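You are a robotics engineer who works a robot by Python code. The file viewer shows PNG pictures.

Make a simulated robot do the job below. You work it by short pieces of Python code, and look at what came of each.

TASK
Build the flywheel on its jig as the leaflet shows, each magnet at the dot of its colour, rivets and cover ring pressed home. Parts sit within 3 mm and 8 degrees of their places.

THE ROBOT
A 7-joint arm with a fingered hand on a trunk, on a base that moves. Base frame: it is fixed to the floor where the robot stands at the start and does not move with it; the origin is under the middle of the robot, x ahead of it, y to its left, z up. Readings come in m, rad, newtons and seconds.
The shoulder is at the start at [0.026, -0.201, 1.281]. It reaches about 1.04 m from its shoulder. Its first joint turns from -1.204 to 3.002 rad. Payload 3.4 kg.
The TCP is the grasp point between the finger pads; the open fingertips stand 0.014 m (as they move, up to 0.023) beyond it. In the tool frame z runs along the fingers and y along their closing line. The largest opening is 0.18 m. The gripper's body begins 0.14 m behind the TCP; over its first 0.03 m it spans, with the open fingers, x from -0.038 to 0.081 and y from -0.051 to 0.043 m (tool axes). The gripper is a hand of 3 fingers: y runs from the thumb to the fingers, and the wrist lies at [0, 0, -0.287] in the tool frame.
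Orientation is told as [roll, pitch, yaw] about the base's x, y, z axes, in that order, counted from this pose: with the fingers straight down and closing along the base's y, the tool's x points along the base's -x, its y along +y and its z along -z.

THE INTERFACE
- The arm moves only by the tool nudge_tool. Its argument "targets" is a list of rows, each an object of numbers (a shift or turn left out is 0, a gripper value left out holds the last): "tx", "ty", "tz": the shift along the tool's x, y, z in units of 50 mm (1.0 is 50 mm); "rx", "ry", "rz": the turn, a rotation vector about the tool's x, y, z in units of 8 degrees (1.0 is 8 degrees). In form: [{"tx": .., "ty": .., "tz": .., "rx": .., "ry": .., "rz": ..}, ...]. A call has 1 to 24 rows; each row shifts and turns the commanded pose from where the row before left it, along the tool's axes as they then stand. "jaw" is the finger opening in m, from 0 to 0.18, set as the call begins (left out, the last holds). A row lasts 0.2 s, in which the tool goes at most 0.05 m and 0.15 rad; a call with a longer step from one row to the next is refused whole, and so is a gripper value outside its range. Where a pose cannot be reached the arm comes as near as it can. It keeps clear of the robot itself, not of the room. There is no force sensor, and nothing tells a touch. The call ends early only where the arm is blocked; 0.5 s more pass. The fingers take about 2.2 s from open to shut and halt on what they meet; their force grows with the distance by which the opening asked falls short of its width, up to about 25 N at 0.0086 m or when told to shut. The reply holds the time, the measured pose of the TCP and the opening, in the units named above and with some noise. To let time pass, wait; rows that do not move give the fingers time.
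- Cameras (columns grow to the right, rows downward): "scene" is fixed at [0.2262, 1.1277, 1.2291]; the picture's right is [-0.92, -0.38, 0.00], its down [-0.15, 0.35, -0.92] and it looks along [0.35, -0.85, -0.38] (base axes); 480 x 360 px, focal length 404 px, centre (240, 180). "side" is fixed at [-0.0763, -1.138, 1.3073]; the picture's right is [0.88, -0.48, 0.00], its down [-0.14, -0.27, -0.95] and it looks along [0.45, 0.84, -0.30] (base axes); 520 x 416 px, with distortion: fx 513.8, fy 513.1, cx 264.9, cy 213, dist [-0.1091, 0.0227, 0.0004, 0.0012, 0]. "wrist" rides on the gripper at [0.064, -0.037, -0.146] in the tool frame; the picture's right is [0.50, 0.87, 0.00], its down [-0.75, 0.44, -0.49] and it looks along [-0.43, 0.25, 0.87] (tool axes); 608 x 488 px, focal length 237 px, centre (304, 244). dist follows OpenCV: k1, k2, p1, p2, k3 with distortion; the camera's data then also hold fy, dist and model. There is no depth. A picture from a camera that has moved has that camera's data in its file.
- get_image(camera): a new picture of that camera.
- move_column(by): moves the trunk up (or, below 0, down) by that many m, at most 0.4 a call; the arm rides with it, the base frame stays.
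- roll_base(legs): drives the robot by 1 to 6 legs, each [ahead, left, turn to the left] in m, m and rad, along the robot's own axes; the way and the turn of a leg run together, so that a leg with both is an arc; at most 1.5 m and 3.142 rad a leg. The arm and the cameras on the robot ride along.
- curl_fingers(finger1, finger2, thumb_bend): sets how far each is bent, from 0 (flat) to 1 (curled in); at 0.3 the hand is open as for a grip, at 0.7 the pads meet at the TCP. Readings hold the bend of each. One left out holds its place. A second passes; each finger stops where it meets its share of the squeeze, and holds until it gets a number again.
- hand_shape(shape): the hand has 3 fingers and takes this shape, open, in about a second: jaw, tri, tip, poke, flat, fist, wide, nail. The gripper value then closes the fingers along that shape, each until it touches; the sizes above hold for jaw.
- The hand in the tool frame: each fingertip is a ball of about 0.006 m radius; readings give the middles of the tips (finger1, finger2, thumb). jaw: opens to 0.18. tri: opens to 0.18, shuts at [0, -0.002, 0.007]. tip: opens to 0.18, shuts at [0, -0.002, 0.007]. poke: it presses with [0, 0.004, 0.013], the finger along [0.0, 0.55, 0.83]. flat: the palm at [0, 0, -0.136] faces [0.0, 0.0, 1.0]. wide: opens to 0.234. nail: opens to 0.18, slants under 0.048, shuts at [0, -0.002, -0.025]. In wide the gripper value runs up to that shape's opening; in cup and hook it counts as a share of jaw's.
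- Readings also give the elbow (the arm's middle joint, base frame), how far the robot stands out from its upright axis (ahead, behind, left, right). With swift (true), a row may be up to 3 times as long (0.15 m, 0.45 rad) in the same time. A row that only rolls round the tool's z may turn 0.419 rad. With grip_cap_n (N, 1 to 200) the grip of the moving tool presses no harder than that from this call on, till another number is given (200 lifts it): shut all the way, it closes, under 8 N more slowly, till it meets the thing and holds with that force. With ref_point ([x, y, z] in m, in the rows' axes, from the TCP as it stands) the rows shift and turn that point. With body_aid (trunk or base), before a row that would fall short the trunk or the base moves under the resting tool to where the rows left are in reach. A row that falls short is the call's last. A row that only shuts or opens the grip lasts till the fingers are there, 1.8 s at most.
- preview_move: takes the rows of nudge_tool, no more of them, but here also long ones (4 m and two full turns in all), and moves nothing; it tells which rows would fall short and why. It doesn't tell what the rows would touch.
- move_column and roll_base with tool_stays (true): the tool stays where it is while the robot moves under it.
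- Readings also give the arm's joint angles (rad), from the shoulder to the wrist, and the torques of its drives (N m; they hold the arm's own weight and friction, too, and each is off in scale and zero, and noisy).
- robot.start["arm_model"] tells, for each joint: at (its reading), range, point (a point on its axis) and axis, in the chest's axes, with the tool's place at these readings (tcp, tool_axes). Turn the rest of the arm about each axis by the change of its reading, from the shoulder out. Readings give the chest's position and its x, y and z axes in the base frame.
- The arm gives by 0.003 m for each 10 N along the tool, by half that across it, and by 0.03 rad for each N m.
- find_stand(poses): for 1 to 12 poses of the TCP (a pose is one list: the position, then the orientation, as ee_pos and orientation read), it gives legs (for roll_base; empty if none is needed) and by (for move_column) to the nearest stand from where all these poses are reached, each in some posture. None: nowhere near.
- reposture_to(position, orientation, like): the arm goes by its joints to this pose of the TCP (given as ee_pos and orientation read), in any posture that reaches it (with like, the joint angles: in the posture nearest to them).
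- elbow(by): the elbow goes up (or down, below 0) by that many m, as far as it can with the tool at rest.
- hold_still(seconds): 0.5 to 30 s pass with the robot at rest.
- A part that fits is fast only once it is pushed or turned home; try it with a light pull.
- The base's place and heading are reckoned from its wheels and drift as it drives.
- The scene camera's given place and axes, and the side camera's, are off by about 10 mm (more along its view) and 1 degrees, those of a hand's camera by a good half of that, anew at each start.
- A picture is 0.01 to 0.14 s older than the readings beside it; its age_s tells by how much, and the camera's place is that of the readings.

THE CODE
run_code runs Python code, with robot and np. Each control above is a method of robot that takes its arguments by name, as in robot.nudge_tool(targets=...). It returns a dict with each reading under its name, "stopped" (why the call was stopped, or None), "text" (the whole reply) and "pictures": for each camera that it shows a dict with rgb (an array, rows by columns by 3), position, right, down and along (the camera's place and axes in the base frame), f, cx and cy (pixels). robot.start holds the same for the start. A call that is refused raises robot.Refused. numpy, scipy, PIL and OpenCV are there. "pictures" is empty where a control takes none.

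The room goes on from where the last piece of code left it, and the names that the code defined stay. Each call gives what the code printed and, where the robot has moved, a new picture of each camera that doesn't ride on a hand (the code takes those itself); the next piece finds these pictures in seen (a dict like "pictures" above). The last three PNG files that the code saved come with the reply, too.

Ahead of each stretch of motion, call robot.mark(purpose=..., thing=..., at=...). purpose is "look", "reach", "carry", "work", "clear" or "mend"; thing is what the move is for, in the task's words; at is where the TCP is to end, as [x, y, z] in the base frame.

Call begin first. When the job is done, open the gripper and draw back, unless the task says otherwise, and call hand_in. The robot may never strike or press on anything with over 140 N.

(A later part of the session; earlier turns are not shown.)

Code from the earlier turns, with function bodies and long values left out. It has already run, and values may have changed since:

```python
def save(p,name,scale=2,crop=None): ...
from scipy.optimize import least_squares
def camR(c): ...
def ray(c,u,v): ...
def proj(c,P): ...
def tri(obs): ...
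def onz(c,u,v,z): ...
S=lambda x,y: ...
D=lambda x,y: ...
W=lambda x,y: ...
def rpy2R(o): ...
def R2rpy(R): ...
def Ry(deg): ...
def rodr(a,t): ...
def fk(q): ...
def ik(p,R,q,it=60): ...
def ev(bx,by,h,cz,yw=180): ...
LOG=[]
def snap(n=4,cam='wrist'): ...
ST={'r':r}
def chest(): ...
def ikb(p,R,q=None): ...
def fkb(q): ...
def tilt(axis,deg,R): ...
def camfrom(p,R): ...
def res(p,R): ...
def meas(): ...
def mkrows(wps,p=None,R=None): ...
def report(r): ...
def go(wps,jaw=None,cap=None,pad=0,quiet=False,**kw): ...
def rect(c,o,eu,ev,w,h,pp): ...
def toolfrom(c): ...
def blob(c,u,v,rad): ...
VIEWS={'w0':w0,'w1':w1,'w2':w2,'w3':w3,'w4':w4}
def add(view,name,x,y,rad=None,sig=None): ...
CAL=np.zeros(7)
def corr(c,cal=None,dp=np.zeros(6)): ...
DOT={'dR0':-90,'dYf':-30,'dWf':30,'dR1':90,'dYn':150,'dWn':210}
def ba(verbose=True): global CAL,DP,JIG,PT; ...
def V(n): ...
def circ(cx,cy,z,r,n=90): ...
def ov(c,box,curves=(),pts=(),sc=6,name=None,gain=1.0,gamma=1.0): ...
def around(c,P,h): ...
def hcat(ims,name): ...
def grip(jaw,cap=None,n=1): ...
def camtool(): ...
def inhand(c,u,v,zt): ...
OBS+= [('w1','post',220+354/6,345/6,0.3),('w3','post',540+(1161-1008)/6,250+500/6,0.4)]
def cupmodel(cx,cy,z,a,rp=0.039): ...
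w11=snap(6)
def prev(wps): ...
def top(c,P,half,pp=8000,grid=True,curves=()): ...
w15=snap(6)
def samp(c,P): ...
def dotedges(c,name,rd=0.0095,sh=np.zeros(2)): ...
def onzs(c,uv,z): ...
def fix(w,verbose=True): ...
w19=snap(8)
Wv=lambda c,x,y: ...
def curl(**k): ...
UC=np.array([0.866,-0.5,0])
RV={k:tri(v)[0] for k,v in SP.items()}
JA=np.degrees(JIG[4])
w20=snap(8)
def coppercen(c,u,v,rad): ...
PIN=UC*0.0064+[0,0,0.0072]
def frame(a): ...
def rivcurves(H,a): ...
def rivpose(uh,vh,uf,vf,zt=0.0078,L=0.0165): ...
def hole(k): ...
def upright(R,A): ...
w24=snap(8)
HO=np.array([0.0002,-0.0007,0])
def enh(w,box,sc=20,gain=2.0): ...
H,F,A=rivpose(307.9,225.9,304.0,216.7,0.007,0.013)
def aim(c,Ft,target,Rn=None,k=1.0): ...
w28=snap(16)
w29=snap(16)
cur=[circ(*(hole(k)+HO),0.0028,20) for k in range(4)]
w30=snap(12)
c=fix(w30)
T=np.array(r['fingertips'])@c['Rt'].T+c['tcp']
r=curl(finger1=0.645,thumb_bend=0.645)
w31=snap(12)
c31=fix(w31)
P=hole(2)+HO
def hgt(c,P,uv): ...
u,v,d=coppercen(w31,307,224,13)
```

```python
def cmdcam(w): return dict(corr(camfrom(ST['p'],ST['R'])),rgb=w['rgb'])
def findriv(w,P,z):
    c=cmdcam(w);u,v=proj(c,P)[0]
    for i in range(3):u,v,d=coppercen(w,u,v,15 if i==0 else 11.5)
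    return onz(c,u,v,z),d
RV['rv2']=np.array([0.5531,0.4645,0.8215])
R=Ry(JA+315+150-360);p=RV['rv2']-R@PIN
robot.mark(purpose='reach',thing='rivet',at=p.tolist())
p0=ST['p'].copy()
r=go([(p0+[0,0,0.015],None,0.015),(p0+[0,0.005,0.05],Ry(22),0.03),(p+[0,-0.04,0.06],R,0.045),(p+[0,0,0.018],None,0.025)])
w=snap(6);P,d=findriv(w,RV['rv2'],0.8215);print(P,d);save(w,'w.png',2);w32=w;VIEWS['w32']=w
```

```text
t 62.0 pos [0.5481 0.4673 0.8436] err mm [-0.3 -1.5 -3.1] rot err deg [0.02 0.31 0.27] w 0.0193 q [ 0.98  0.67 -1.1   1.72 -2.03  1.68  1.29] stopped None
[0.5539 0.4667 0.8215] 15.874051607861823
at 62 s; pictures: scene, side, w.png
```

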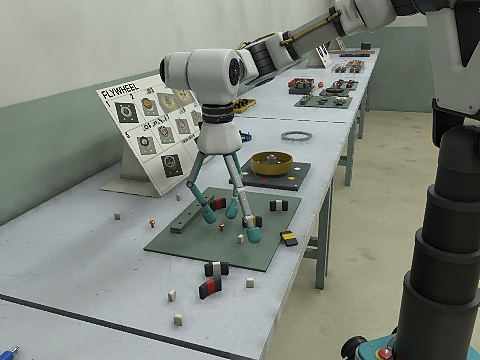

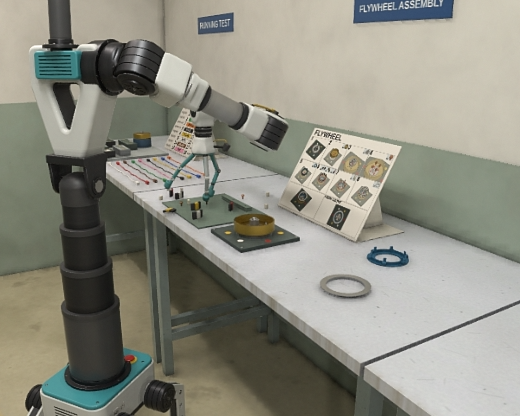

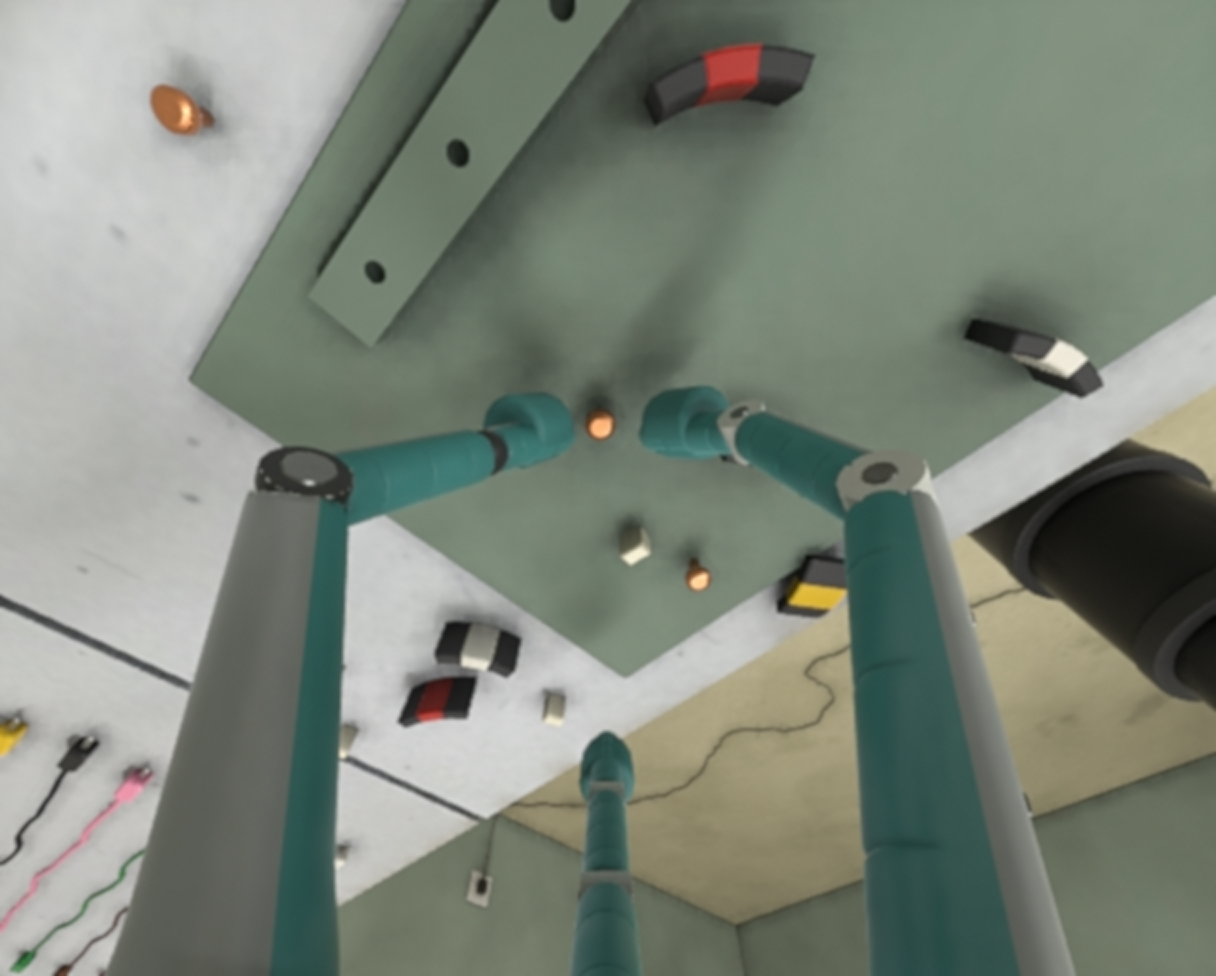

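```python
VIEWS['w20']=w20;VIEWS['w24']=w24
for n,x,y,rad in [('h1',491,575,5),('h2',561,623,5),('h3',622,666,4),('h4',676,704,4),('matFL',724,766,None),('matNL',1107,570,None),('dR1',291,92,26),('dWf',84,171,23)]:add('w20',n,x,y,rad)
for n,x,y,rad in [('h3',458,153,10),('h4',375,272,8),('matFL',191,378,None),('matNL',626,677,None)]:add('w32',n,x,y,rad)
for n,x,y,rad in [('dR0',535,193,18),('dWn',714,231,17),('matFR',487,621,None),('matNR',858,520,None),('post',598,399,None)]:add('w19',n,x,y,rad)
for n,x,y,rad in [('dR0',545,228,18),('dWn',722,265,17),('matFR',493,639,None)]:add('w16',n,x,y,rad)
for n,x,y,rad in [('dR0',702,335,13),('dYf',574,240,15),('matFR',195,278,None),('matNR',474,608,None),('post',563,432,None),('h1',50,457,4)]:add('w11',n,x,y,rad)
for n,x,y,rad in [('dR0',458,339,17),('dWn',646,280,17),('h1',731,749,3),('h2',766,768,3),('h3',796,784,3),('h4',824,800,3),('matFR',607,709,None),('matNR',919,456,None),('matNL',1073,682,None)]:add('w24',n,x,y,rad)
OBS=[o for o in OBS if o[1][:2] not in('rv','sp')]
for vw,n,x,y,rad in [('w20','rv1',602,421,11),('w20','rv2',792,610,9),('w32','rv2',600,425,11),('w32','rv3',698,578,9),('w32','rv4',176,110,15),('w1','rv1',657,396,6),('w1','rv2',696,514,5),('w1','rv3',780,504,5),('w1','rv4',573,568,5),('w24','rv3',1016,685,6),('w24','rv4',764,830,5),('w19','rv1',698,668,6),('w19','rv2',733,777,5),('w19','rv3',842,772,5),('w11','rv1',259,540,7),('w2','rv4',740,697,5)]:
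    u,v=x/2,y/2
    u2,v2,d=coppercen(VIEWS[vw],u,v,rad)
    if np.hypot(u2-u,v2-v)<1.3:u,v=u2,v2
    OBS.append((vw,n,u,v,0.45))
for k in('w9','w10','w13','w12'):VIEWS.pop(k,None)
ba()
def tcpof(c):
    Rt=camR(c)@camR(camtool()).T;return c['position']-Rt@camtool()['position']
print(tcpof(V('w32')),ST['p'],toolfrom(w32)[0])
```

```text
cal [ 0.0021 -0.0008  0.0016 -0.0045 -0.0061  0.0008 -0.0025] sd [0.0008 0.0008 0.0019 0.0015 0.0017 0.002  0.0027]
jig [0.5561 0.1122 0.813  0.0761 0.0383] sd [0.0007 0.0007 0.002  0.0002 0.002 ] rms 3.3434980513983104
w0 [ -7.8  -5.   -0.3  -2.2   1.  -15.2]
w1 [ 0.2 -0.3  1.2 -2.2  0.1 -0.8]
w2 [-0.3 -0.   0.4 -1.3 -0.3 -0.2]
w3 [ 0.5  0.3  0.1  0.4 -0.2 -2.6]
w4 [-0.4  0.3 -0.4  1.3 -0.4  1.4]
w5 [ 0.7 -0.5  0.3 -0.9 -0.5  0.6]
w7 [-0.7 -0.   0.1  0.   1.3  1. ]
w8 [-0.2 -1.9 -0.   5.9  2.7 -0.3]
w11 [  0.8  19.1  -4.6 -77.2   8.   -1.3]
w16 [-0.5 -0.1  0.6 -0.2  1.   0.8]
w19 [ 0.   0.4 -0.4 -0.5  0.5 -0.4]
w32 [-0.3 -0.8 -0.1 -0.6  0.5  1.9]
w20 [-0.4  0.3  1.1 -0.2 -1.8 -1.3]
w24 [ 0.9 -0.  -0.5 -1.1 -2.4  0.7]
c_c [ 0.567  -0.1005  0.8   ]
cp1 [ 0.5791 -0.1375  0.803 ]
cp2 [ 0.5543 -0.0617  0.801 ]
cr1 [ 0.5572 -0.12    0.8038]
cr2 [ 0.586  -0.1103  0.803 ]
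cr3 [ 0.5764 -0.0817  0.8042]
cr4 [ 0.5477 -0.0909  0.8034]
h1 [0.6467 0.3482 0.8215]
h2 [0.645  0.393  0.8216]
h3 [0.6433 0.4377 0.8218]
h4 [0.6414 0.4821 0.8223]
lBL [0.7705 0.3506 0.8099]
matFL [0.6715 0.5731 0.8077]
matFR [0.6844 0.2587 0.8025]
matNL [0.4252 0.5643 0.8079]
matNR [0.4361 0.2488 0.802 ]
post [0.5559 0.112  0.8599]
rv1 [0.5558 0.329  0.8129]
rv2 [0.5537 0.4652 0.8208]
rv3 [0.4679 0.4836 0.8213]
rv4 [0.7061 0.4905 0.8153]
sFL [0.6385 0.2023 0.8144]
sFR [0.6453 0.0282 0.8136]
sNR [0.4717 0.0219 0.8127]
[0.5467 0.4681 0.8449] [0.5484 0.4688 0.8467] [0.5472 0.4691 0.845 ]
at 62 s; pictures: none, as the robot has not moved
```

```python
def resid(th=1.5):
    out=[]
    for o in OBS:
        if o[1] in PT and o[0] in DP:
            e=proj(V(o[0]),PT[o[1]])[0]-o[2:4]
            if np.linalg.norm(e)>th:out.append(o);print(o[:2],np.round(o[2:4],1),e.round(1))
    return out
bad=resid(1.2)
hcat([ov(w11,(0,180,160,330),sc=4)],'a.png')
```

```text
('w8', 'sFR') [379.5  52. ] [0.8 1.6]
('w8', 'sFL') [176.  134.5] [0.6 1.3]
('w11', 'matFR') [ 97.5 139. ] [-17.3   2.8]
('w11', 'matNR') [237. 304.] [-2.4  9.3]
('w11', 'post') [281.5 216. ] [3.3 2.2]
('w11', 'h1') [ 25.2 228.6] [ 0.9 -6. ]
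('w24', 'matFR') [303.5 354.5] [-0.9 -0.8]
('w19', 'rv1') [348.8 333.8] [-1.7 -2.9]
('w11', 'rv1') [129.9 269.6] [-11.4   7.7]
at 62 s; pictures: a.png
```

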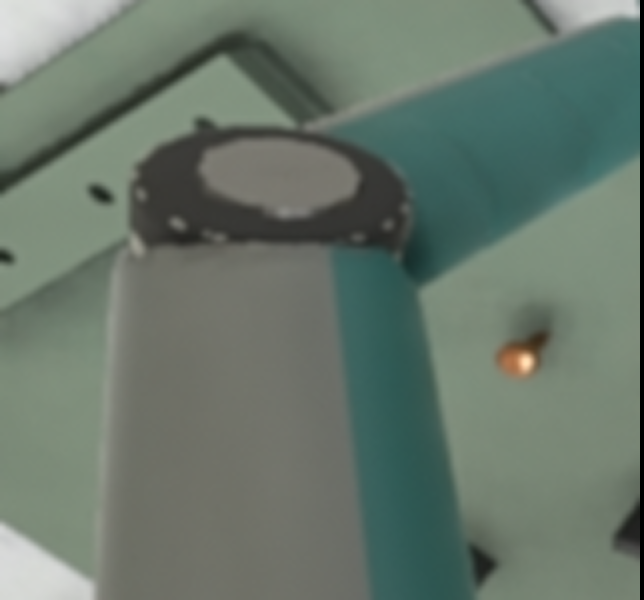

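```python
OBS=[(o[0],'h2')+o[2:] if o[:2]==('w11','h1') else o for o in OBS]
teal=[(170+(x-814)/3,100+y/3) for x,y in [(996,277),(1437,276),(1217,569)]]
def ba(verbose=True):
    global CAL,JIG,PT,DP
    names=sorted({o[1] for o in OBS if o[1] not in DOT});names=[n for n in names if sum(o[1]==n for o in OBS)>1];vs=[v for v in VIEWS if any(o[0]==v for o in OBS)]
    P0=[tri([(corr(VIEWS[o[0]]),o[2],o[3]) for o in OBS if o[1]==n])[0] for n in names]
    x0=np.r_[CAL,JIG,np.zeros(6*len(vs)),np.ravel(P0)];c00=camfrom(np.zeros(3),np.eye(3))
    def un(x):
        P=dict(zip(names,x[12+6*len(vs):].reshape(-1,3)));j=x[7:12]
        for n,a in DOT.items():P[n]=np.array([j[0]+j[3]*np.cos(np.radians(a)+j[4]),j[1]+j[3]*np.sin(np.radians(a)+j[4]),j[2]])
        return P,dict(zip(vs,x[12:12+6*len(vs)].reshape(-1,6)))
    def f(x):
        P,dp=un(x);cs={v:corr(VIEWS[v],x[:7],dp[v]) for v in vs};e=[]
        for v,n,u,w,s in OBS:
            if n in P:e+=list((proj(cs[v],P[n])[0]-[u,w])/s)
        for v in vs:e+=list(dp[v]/np.r_[[0.0008]*3,[0.002]*3]/([8,8,1,1,1,6] if v=='w0' else 1))
        ct=corr(c00,x[:7])
        e+=list((np.mean([onz(ct,*t,0.007) for t in teal],0)[:2]-[0.0004,0.0003])/0.0005)
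        e+=list((onz(ct,230+445/6,160+458/6,0.8268-(P['cr1'][2]+0.025))[:2]-[0,0.0005])/0.0006)
        e+=list((onz(ct,304.51,219.4,0.8243-P['cr1'][2])[:2]-[0.0004,0.0003])/0.0005)
        return np.r_[e,x[:3]/0.004,x[3:6]/0.008,x[6]/0.002]
    s=least_squares(f,x0,x_scale=0.001,loss='soft_l1',f_scale=2.0);x=s.x;CAL=x[:7];JIG=x[7:12];PT,DP=un(x)
    sd=np.sqrt(np.diag(np.linalg.inv(s.jac.T@s.jac)))
    print('cal',CAL,'sd',sd[:7]);print('jig',JIG,'sd',sd[7:12],'rms',np.sqrt(np.mean(s.fun**2)))
    if verbose:
        print({v:(DP[v]*1000).round(1).tolist() for v in vs})
        for n in names:print(n,PT[n])
ba();resid(1.2);JA=np.degrees(JIG[4])
print(tcpof(V('w32')),ST['p'])
print(inhand(w15,230+445/6,160+458/6,-0.003),[inhand(0,*t,0.007) for t in teal])
```

```text
cal [ 0.0015 -0.      0.0015 -0.0021 -0.006   0.0007 -0.0007] sd [0.0005 0.0004 0.001  0.0011 0.0013 0.0015 0.0017]
jig [0.5563 0.113  0.8124 0.0761 0.0385] sd [0.0004 0.0004 0.0011 0.0001 0.0016] rms 0.5415779224108246
{'w0': [-8.9, -4.9, -0.1, -0.2, 0.3, -15.4], 'w1': [-0.0, -0.3, 0.7, -1.6, 0.7, -0.7], 'w2': [-0.4, 0.0, -0.2, -1.1, 0.0, 0.4], 'w3': [0.3, 0.6, 0.1, -0.0, -0.1, -1.7], 'w4': [-0.3, 0.4, -0.2, 1.2, 0.3, 0.9], 'w5': [0.9, -0.8, 0.3, -0.1, 0.2, 0.1], 'w7': [-0.6, -0.1, 0.1, 0.0, 1.3, 0.3], 'w8': [0.3, -0.3, -0.3, 1.2, 1.1, -0.5], 'w11': [0.1, 0.4, 0.1, 1.6, -0.1, -0.7], 'w16': [-0.6, -0.1, 0.4, 0.0, 0.7, 0.7], 'w19': [-0.2, 0.3, -0.2, 0.6, 0.1, 0.3], 'w32': [0.3, -0.6, -0.7, -1.0, 0.1, 1.3], 'w20': [-0.4, 0.4, 0.5, 0.3, -0.2, -1.0], 'w24': [0.9, -0.0, -0.8, -0.3, -0.6, 0.5]}
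c_c [ 0.5671 -0.0996  0.7995]
cp1 [ 0.5792 -0.1367  0.8021]
cp2 [ 0.5543 -0.0607  0.8003]
cr1 [ 0.5572 -0.1189  0.8023]
cr2 [ 0.5862 -0.1093  0.8022]
cr3 [ 0.5765 -0.0807  0.8034]
cr4 [ 0.5477 -0.0899  0.8026]
h1 [0.6469 0.349  0.8202]
h2 [0.6451 0.3938 0.8204]
h3 [0.6434 0.4384 0.8206]
h4 [0.6416 0.4831 0.8208]
lBL [0.7706 0.3514 0.8091]
matFL [0.6719 0.5747 0.8058]
matFR [0.6847 0.2599 0.8018]
matNL [0.4255 0.5649 0.8066]
matNR [0.4361 0.2506 0.8007]
post [0.5559 0.1129 0.8593]
rv1 [0.5543 0.3276 0.8201]
rv2 [0.5538 0.4657 0.8201]
rv3 [0.4681 0.4842 0.8204]
rv4 [0.7066 0.4914 0.8139]
sFL [0.6387 0.2031 0.8136]
sFR [0.6454 0.0291 0.8132]
sNR [0.4718 0.0229 0.812 ]
('w8', 'sFR') [379.5  52. ] [0.7 1.8]
('w8', 'sFL') [176.  134.5] [0.6 1.3]
[0.5474 0.4683 0.8442] [0.5484 0.4688 0.8467]
[ 0.0004  0.0004 -0.003 ] [array([-0.0001, -0.0549,  0.007 ]), array([0.0482, 0.0282, 0.007 ]), array([-0.0473,  0.0281,  0.007 ])]
at 62 s; pictures: none, as the robot has not moved
```

```python
c19=fix(w19,False);c31=fix(w31,False)
hs=[blob(w19,230+(x-724)/5,130+y/5,5.5) for x,y in[(1121,186),(958,243),(1173,348)]]
for h in hs:print('hole',onz(c19,*h,0.8328)-np.r_[JIG[:2],0])
h31=[blob(w31,264+(x-724)/9,185+y/9,5.5) for x,y in[(848,554),(1330,514)]]
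print(tri([(c19,*hs[1]),(c31,*h31[0])]),tri([(c19,*hs[2]),(c31,*h31[1])]))
def pfix(w,L):
    """camera from named marks: L = [(name,u,v)]"""
    def f(x):
        c=corr(w,None,x);return np.r_[np.concatenate([(proj(c,PT[n])[0]-[u,v])/0.4 for n,u,v in L]),x[:3]/0.0009,x[3:]/0.002]
    s=least_squares(f,np.zeros(6),x_scale=0.001,loss='soft_l1');c=corr(w,None,s.x);c['Rt']=camR(c)@camR(camtool()).T;c['tcp']=tcpof(c);return c
off=tcpof(V('w32'))-ST['p']
PIN=UC*0.0060+[0,0,0.0074]
p=PT['rv2']-ST['R']@PIN-off*0.7
r=go([(p,None,0.01)])
w=snap(6);u,v,d=coppercen(w,303,222,12)
L=[('rv2',u,v)]+[(n,*blob(w,*proj(corr(w),PT[n])[0],9)) for n in('h3','h4')]+[(n,*coppercen(w,*proj(corr(w),PT[n])[0],rd)[:2]) for n,rd in[('rv4',17)]]
c=pfix(w,L);hh=c['Rt'].T@(PT['rv2']-c['tcp']);print(c['tcp'],'head in hand',hh,'want',PIN)
ov(dict(camtool(),rgb=w['rgb']),(264,185,344,260),pts=r['fingertips']+[PIN],sc=8,name='a.png')
```

```text
hole [-0.0145 -0.0162  0.8328]
hole [ 0.0154 -0.0152  0.8328]
hole [-0.0154  0.014   0.8328]
(array([0.5721, 0.0981, 0.8308]), [0.0001, 0.0001]) (array([0.541 , 0.1277, 0.8309]), [0.0, 0.0])
t 62.9 pos [0.5481 0.4706 0.827 ] err mm [-2.   0.4 -2.3] rot err deg [0.02 0.31 0.27] w 0.0193 q [ 0.96  0.67 -1.12  1.69 -2.05  1.66  1.28] stopped None
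[0.5487 0.4705 0.8261] head in hand [ 0.0061 -0.0034  0.006 ] want [ 0.0052 -0.003   0.0074]
at 63 s; pictures: scene, side, a.png
```

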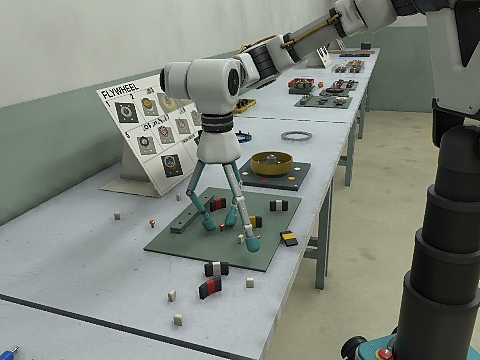

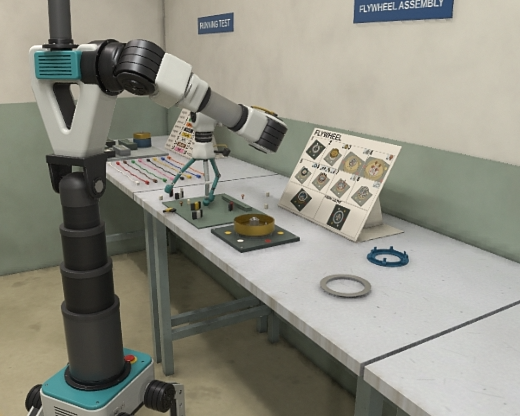

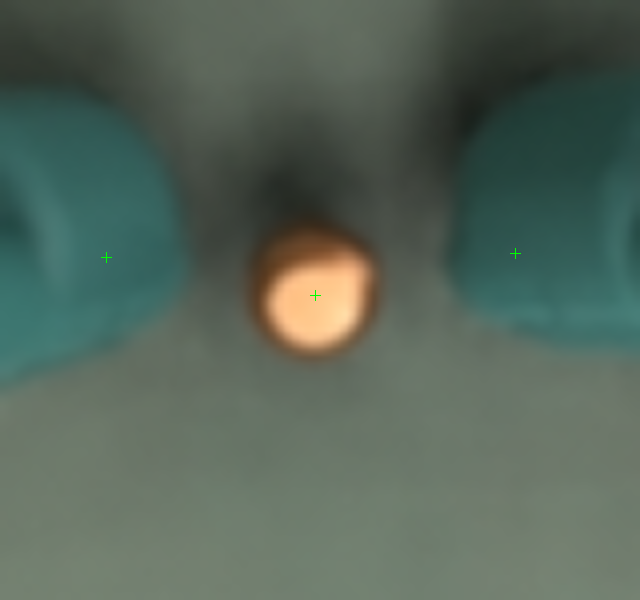

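```python
r=go([(ST['p']+ST['R']@(hh-PIN),None)])
wa=snap(4)
r=curl(finger1=0.68,thumb_bend=0.68)
wb=snap(4)
hcat([ov(x,(274,195,334,255),sc=9) for x in(wa,wb)],'a.png')
```

```text
t 63.5 pos [0.5495 0.4691 0.8276] err mm [-1.2 -0.3 -3.1] rot err deg [0.02 0.31 0.27] w 0.0193 q [ 0.96  0.67 -1.11  1.7  -2.05  1.66  1.28] stopped None
t 64.8 pos [0.5495 0.469  0.8277] err mm [-1.2 -0.4 -3. ] rot err deg [0.02 0.31 0.27] w 0.0047 q [ 0.96  0.67 -1.11  1.7  -2.05  1.66  1.28] stopped None
tips [[0.0098, 0.0062, 0.0077], [-0.1168, 0.0686, -0.0129], [-0.0003, -0.0103, 0.0074]] [0.68, 0.02, 0.67]
at 65 s; pictures: scene, side, a.png
```

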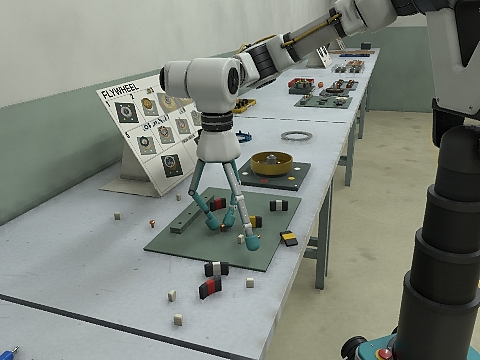

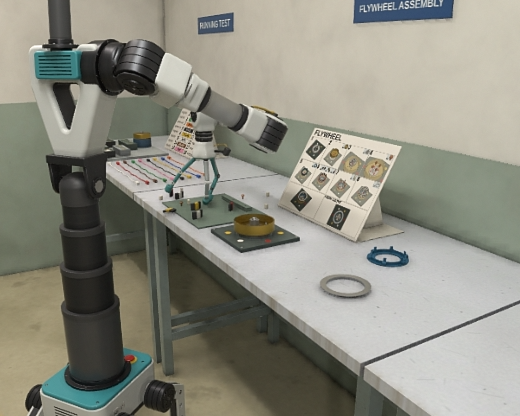

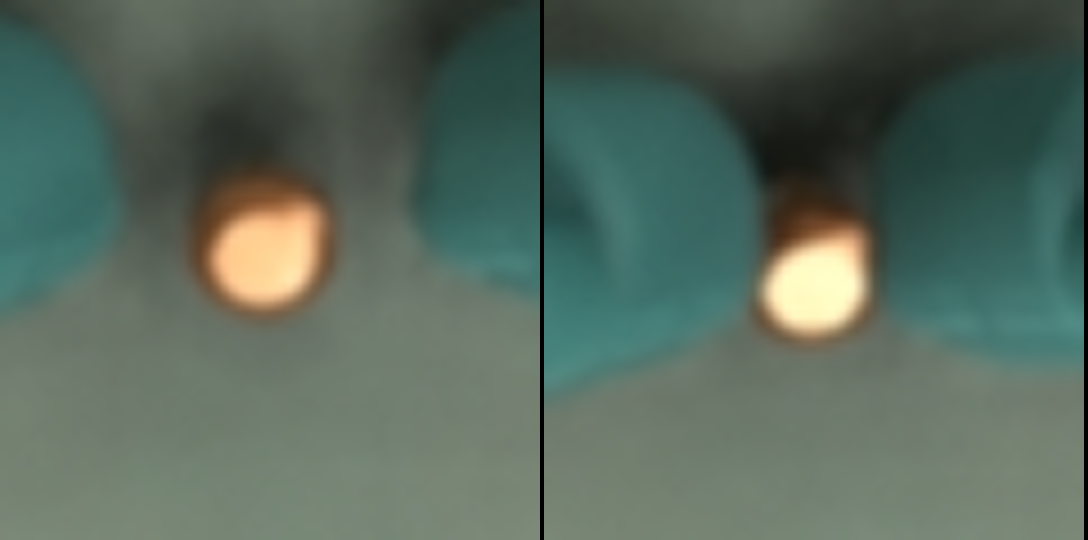

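```python
robot.mark(purpose='carry',thing='rivet',at=[0.567,0.10,0.848])
ua,va,_=coppercen(wa,303,222,12);Fa=inhand(wa,ua,va,0.0074)+[0,0,0.0138];print('foot before',Fa,proj(camtool(),Fa))
r=go([(ST['p']+[0,0,0.012],None,0.012),(ST['p']+[0.002,-0.05,0.06],None,0.035)]);print(r['fingertips'])
w=snap(12)
hcat([enh(x,(292,205,316,238),gain=1.3) for x in(wb,w)],'a.png')
```

```text
foot before [ 0.0052 -0.0032  0.0212] [[303.2649 214.1571]]
t 66.0 pos [0.5519 0.4183 0.8898] err mm [-0.8 -1.1 -0.9] rot err deg [0.17 0.23 0.27] w 0.0046 q [ 0.99  0.81 -1.05  1.87 -1.94  1.74  1.31] stopped None
[[0.0092, 0.0063, 0.0083], [-0.1168, 0.0686, -0.0129], [-0.0003, -0.0103, 0.0074]]
at 66 s; pictures: scene, side, a.png
```

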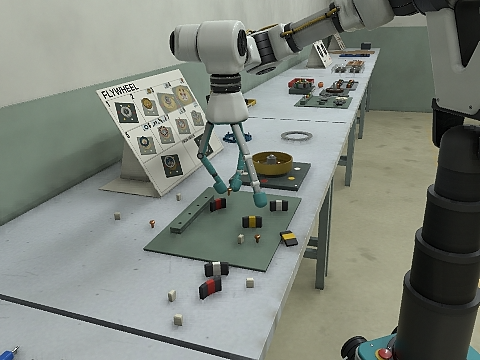

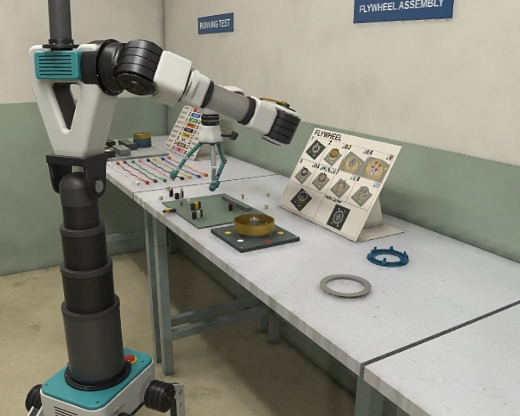

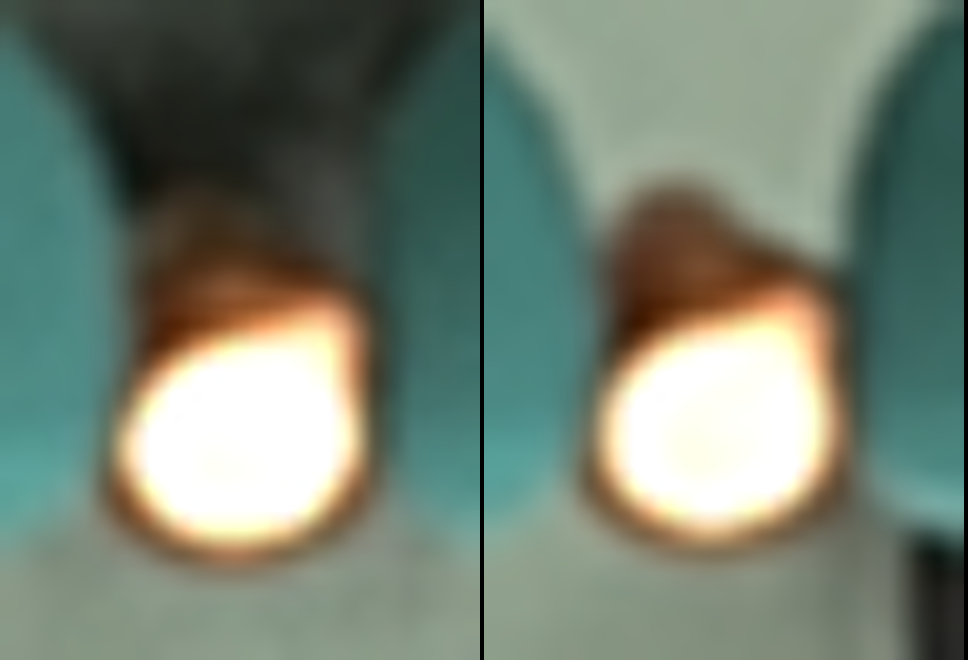

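```python
def hole(k):
    a=np.radians(JA+45+90*k);return np.array([JIG[0]+0.0001+0.0213*np.cos(a),JIG[1]-0.0005+0.0213*np.sin(a),0.8325])
H,F,A=rivpose(303.6,224.9,301.7,215.8,0.0075,0.0132);print(H,F,A,np.degrees(np.arccos(A[2])))
def showriv(k,w,F):
    c=fix(w);print('foot-hole',(c['tcp']+c['Rt']@F-hole(k))*1000)
    cur=[circ(*hole(j),0.0028,20) for j in range(4)]
    hcat([enh(w,(292,200,316,238),sc=18,gain=1.6),ov(c,(264,185,344,261),cur,pts=[c['tcp']+c['Rt']@F],sc=9,gamma=0.7)],'a.png');return c
RT=upright(ST['R'],A);p=hole(3)+[0,0,0.004]-RT@F
r=go([(p+[-0.002,0.07,0.042],RT,0.045),(p+[0,0,0.036],None,0.035),(p+[0,0,0.012],None,0.025),(p,None,0.012)]);print(r['fingertips'])
w=snap(12);c=showriv(3,w,F)
```

```text
[ 0.0033 -0.0017  0.0075] [ 0.0038 -0.0037  0.0205] [ 0.0352 -0.1486  0.9883] 8.786958678296457
t 68.6 pos [0.5709 0.0996 0.857 ] err mm [ 0.4 -1.2 -0.5] rot err deg [-0.12 -0.05  0.3 ] w 0.0033 q [ 0.6   1.71 -1.08  2.03 -1.56  1.16  0.72] stopped None
[[0.0085, 0.0069, 0.0063], [-0.1168, 0.0686, -0.0129], [-0.0003, -0.0103, 0.0074]]
fix {'dR0': 48, 'dYf': 48, 'dWf': 48} dp [ 0.6  0.3  0.5 -0.3 -0.1 -0.3] rd 0.0088 rms 0.15 tcp [0.5709 0.1007 0.8563]
foot-hole [ 0.4203 -0.0938  2.8031]
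at 69 s; pictures: scene, side, a.png
```

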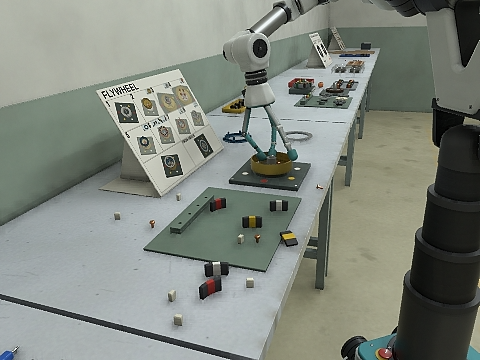

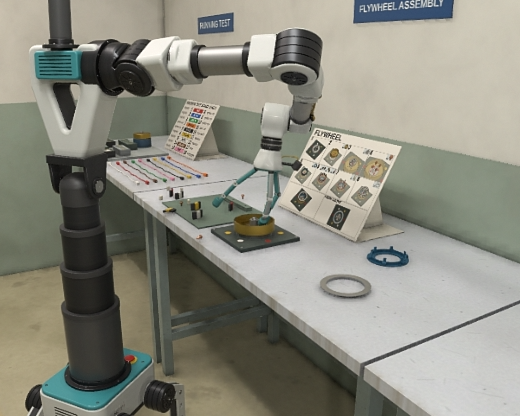

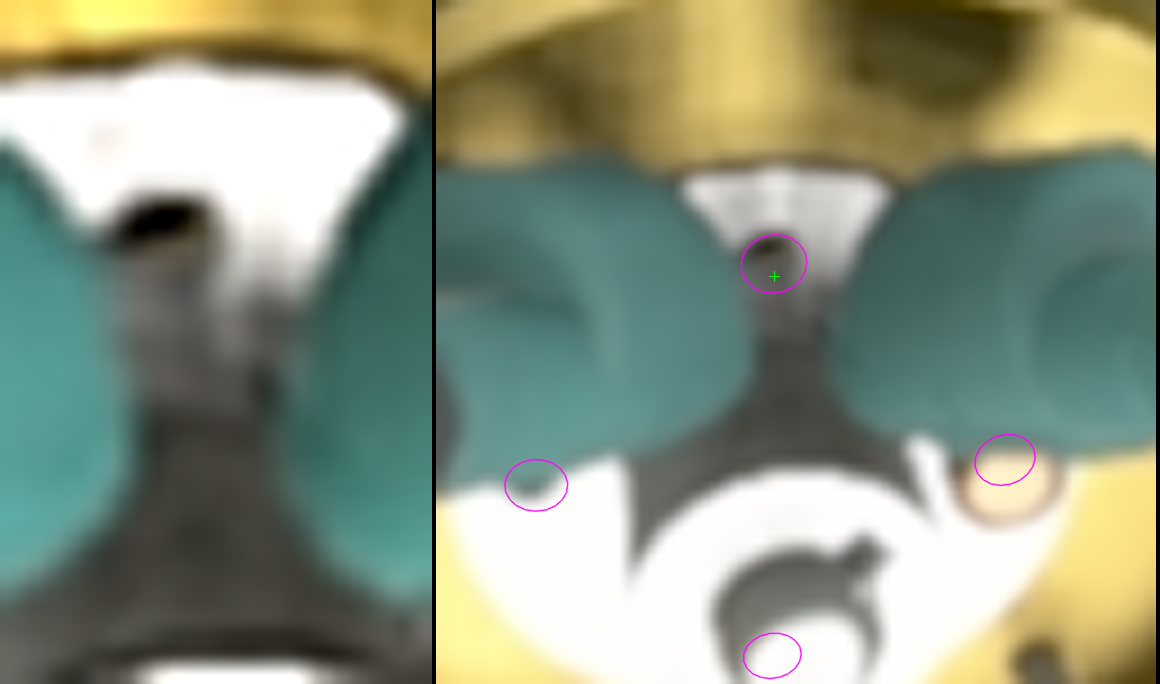

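```python
sA=snap(10,'scene');dA=snap(10,'side');save(w,'w.png',2);w33=w;c33=c
hcat([ov(sA,(290,165,340,210),sc=14),ov(dA,(175,215,225,260),sc=14)],'a.png')
print(tri([(sA,319.5,187),(dA,200,237)]))
```

```text
(array([0.4073, 0.1413, 0.8025]), [0.0015, 0.0015])
at 69 s; pictures: w.png, a.png
```

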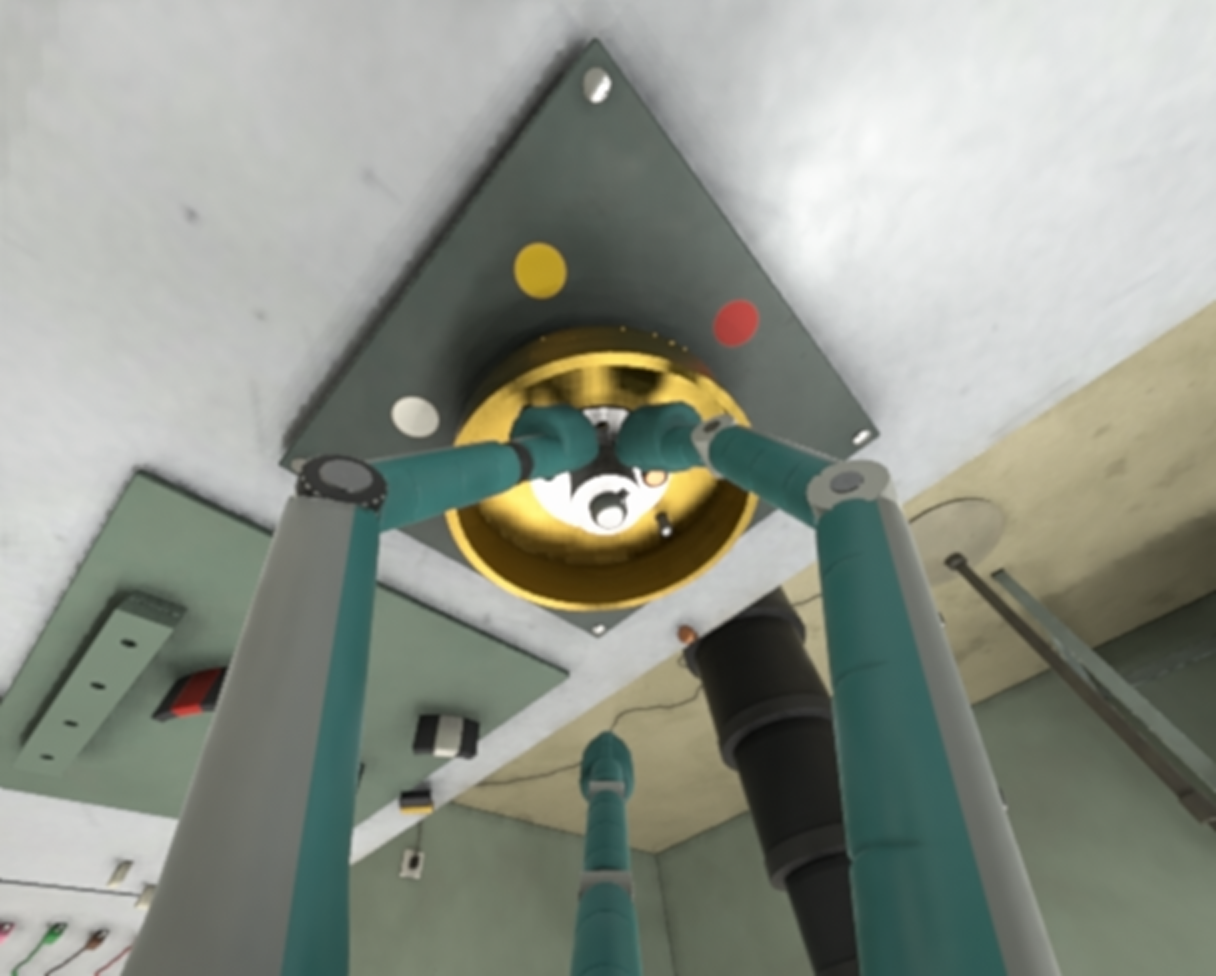

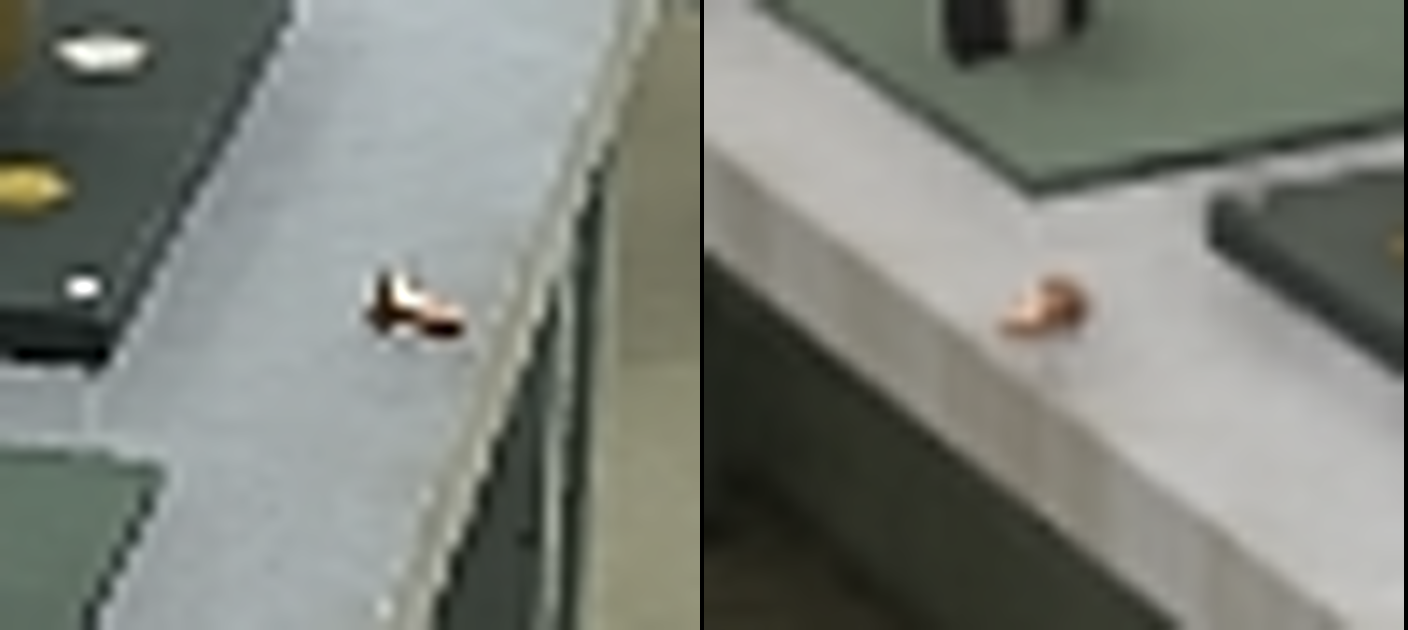

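```python
print('lying rivet',onz(c33,686/2,634/2,0.8055))
R=Ry(JA+315+90-360);ZH=0.0060
p=PT['rv3']-R@np.array([0,0,ZH])
robot.mark(purpose='reach',thing='rivet',at=p.tolist())
p0=ST['p'].copy()
r=go([(p0+[0,0,0.04],None,0.02)],quiet=True)
r=go([([0.52,0.30,0.91],Ry(75),0.045),(p+[0.005,-0.03,0.055],R,0.04),(p+[0,0,0.02],None,0.025)],jaw=0.028,cap=6)
print(r['fingertips'])
w=snap(6);save(w,'w.png',2);w34=w
def marks(w,names):
    L=[];c=corr(w)
    for n in names:
        u,v=proj(c,PT[n])[0];dist=(PT[n]-c['position'])@c['along']
        if not(12<u<596 and 12<v<476):continue
        try:
            if n[0]=='h':
                u2,v2=blob(w,u,v,0.0052/dist*237+1.5);px=w['rgb'][int(v2),int(u2)]
                if px.max()>75:continue
            else:
                u2,v2,d=coppercen(w,u,v,0.0085/dist*237)
                if not d>0.009/dist*237:continue
            if np.hypot(u2-u,v2-v)<4:L.append((n,u2,v2))
        except Exception as e:pass
    return L
L=marks(w,['rv3','rv4','h1','h2','h3','h4']);print(L);c=pfix(w,L);print(c['tcp'],c['tcp']-ST['p'])
```

```text
lying rivet [0.4111 0.1694 0.8055]
t 72.5 pos [0.4692 0.4834 0.848 ] err mm [ 1.1 -0.8  1.6] rot err deg [0.03 0.2  0.17] w 0.0298 q [ 0.94  0.57 -1.12  1.83 -2.08  1.76  2.52] stopped None
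[[0.0183, 0.0104, 0.0074], [-0.0178, 0.0101, 0.0063], [-0.0007, -0.0206, 0.0064]]
[('rv3', np.float64(303.69801884463635), np.float64(218.23051656159905)), ('rv4', np.float64(54.7853429648924), np.float64(274.27655573613157)), ('h2', np.float64(19.022500099387415), np.float64(150.66438246161366)), ('h3', np.float64(67.69866028686954), np.float64(210.89534264371602)), ('h4', np.float64(106.11543542978487), np.float64(258.2040241488541))]
[0.4688 0.4848 0.8466] [0.0007 0.0006 0.0002]
at 73 s; pictures: scene, side, w.png
```

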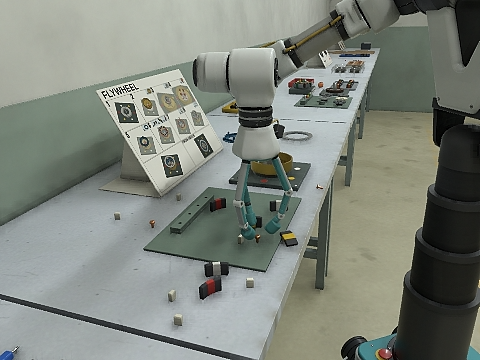

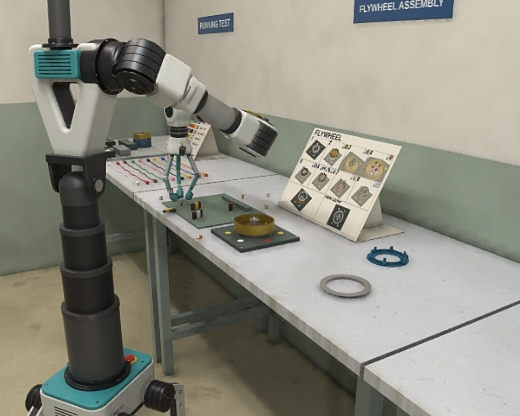

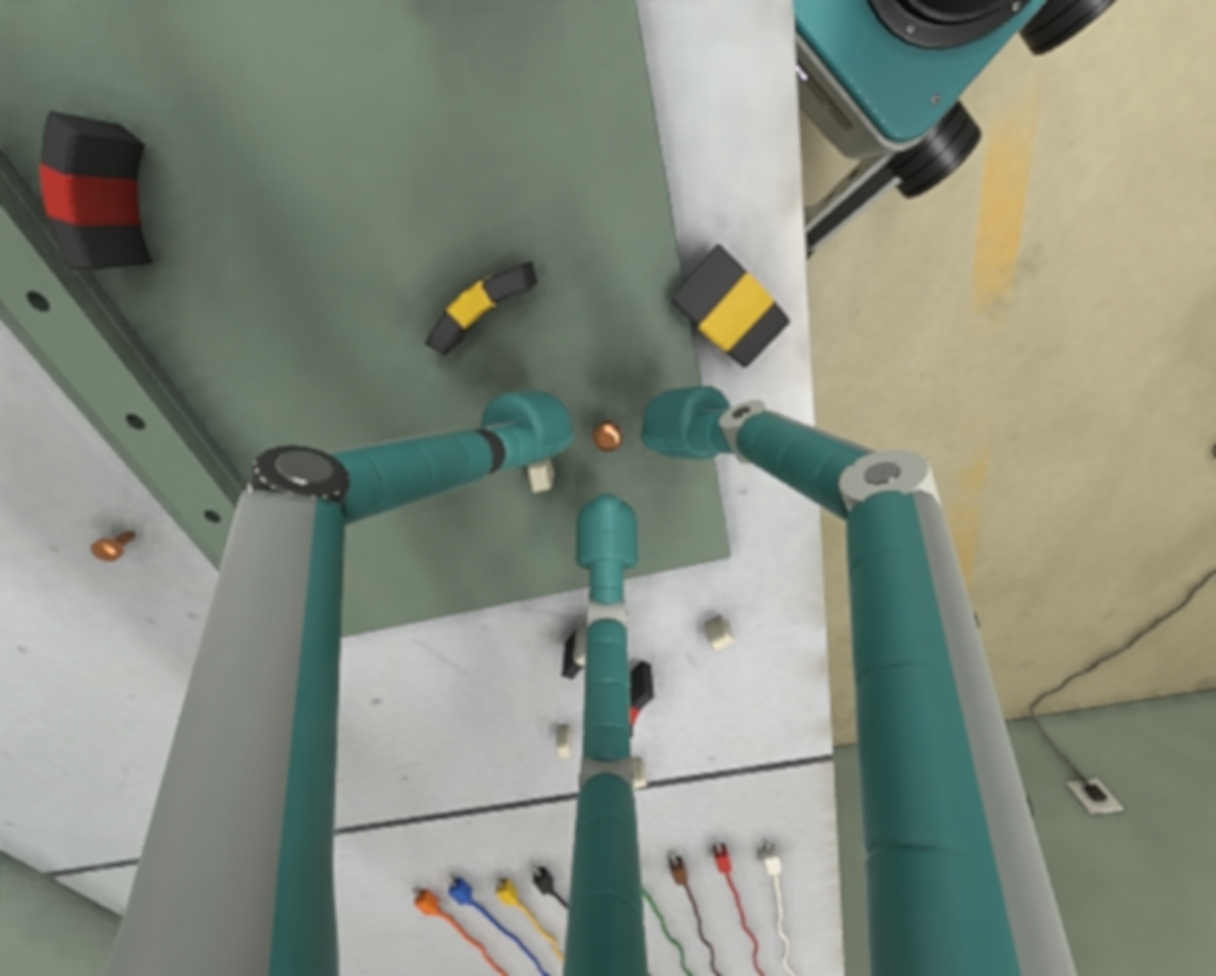

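```python
HC=np.array([0,0.0002,ZH])
def rivdown(n,c,names):
    hh=c['Rt'].T@(PT[n]-c['tcp']);go([(ST['p']+ST['R']@(hh-HC),None,0.01)])
    w=snap(6);c=pfix(w,marks(w,names));u,v,d=coppercen(w,304,228,12);hh=c['Rt'].T@(PT[n]-c['tcp']);hh=inhand(w,u,v,hh[2]);print('head in hand',hh*1000,u,v)
    if np.linalg.norm((hh-HC)[:2])>0.0007 or abs(hh[2]-HC[2])>0.001:
        go([(ST['p']+ST['R']@(hh-HC),None)]);w=snap(4);u,v,d=coppercen(w,304,228,12);print(inhand(w,u,v,ZH)*1000)
    return w
wa=rivdown('rv3',c,['rv3','rv4','h1','h2','h3','h4'])
r=grip(0.0,cap=6)
wb=snap(6)
hcat([ov(x,(274,200,334,260),sc=9) for x in(wa,wb)],'a.png')
```

```text
t 73.5 pos [0.4669 0.4832 0.8269] err mm [-0.7 -0.2  0.7] rot err deg [0.12 0.13 0.23] w 0.0298 q [ 0.91  0.57 -1.13  1.82 -2.11  1.72  2.51] stopped None
head in hand [-0.5216  0.5219  6.5118] 303.6695333166631 231.16630958019604
t 75.0 pos [0.4669 0.483  0.8268] err mm [-0.7 -0.4  0.6] rot err deg [0.12 0.13 0.23] w 0.0112 q [ 0.91  0.57 -1.13  1.82 -2.11  1.72  2.51] stopped None
tips [[0.0072, 0.0039, 0.0061], [-0.01, 0.0062, 0.0074], [-0.0004, -0.0111, 0.0066]] [0.7, 0.68, 0.67]
at 75 s; pictures: scene, side, a.png
```

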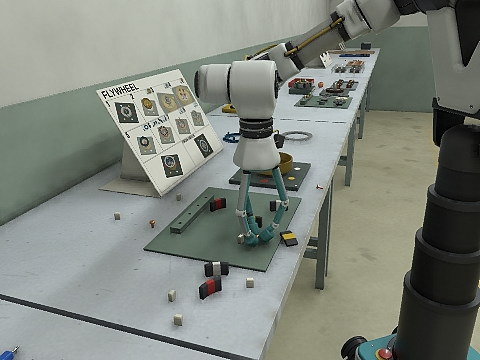

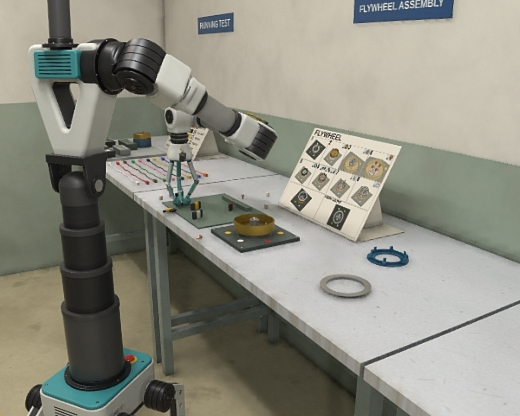

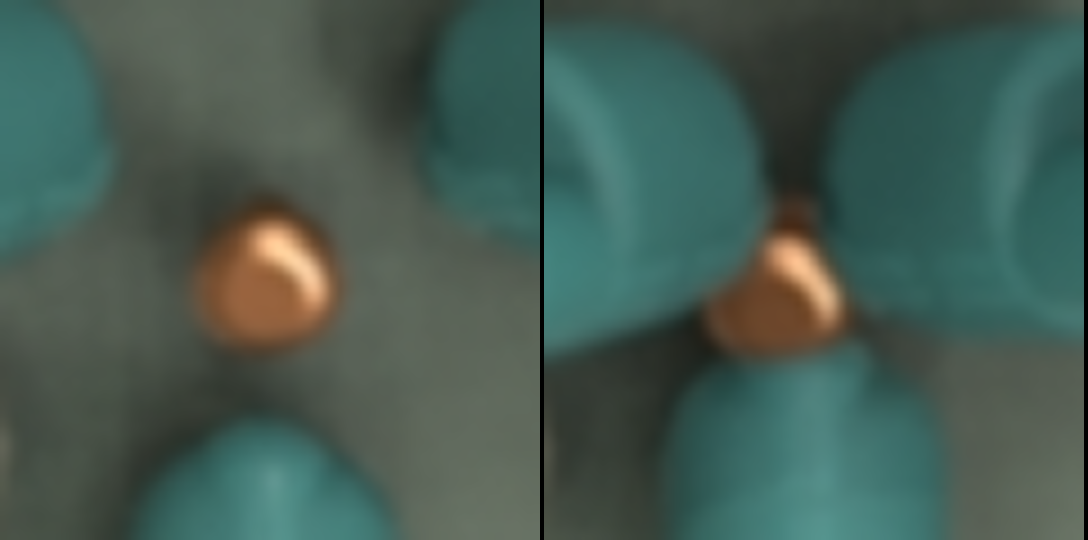

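```python
robot.mark(purpose='carry',thing='rivet',at=[0.572,0.098,0.848])
r=go([(ST['p']+[0,0,0.012],None,0.006),(ST['p']+[0.008,-0.01,0.04],None,0.02)]);print(r['fingertips'],r['bend'])
w=snap(12);s_=snap(8,'scene');d_=snap(8,'side');p,R=meas()
hcat([enh(x,(286,212,320,246),sc=14,gain=1.3) for x in(wb,w)]+[ov(s_,(240,205,280,245),sc=12)],'a.png')
```

```text
t 76.4 pos [0.4737 0.4732 0.8657] err mm [-1.9 -0.2 -0.5] rot err deg [0.2  0.05 0.18] w 0.0112 q [ 0.96  0.61 -1.11  1.87 -2.04  1.78  2.53] stopped None
[[0.0072, 0.0039, 0.0061], [-0.01, 0.0062, 0.0074], [-0.0004, -0.0111, 0.0066]] [0.7, 0.68, 0.67]
at 76 s; pictures: scene, side, a.png
```

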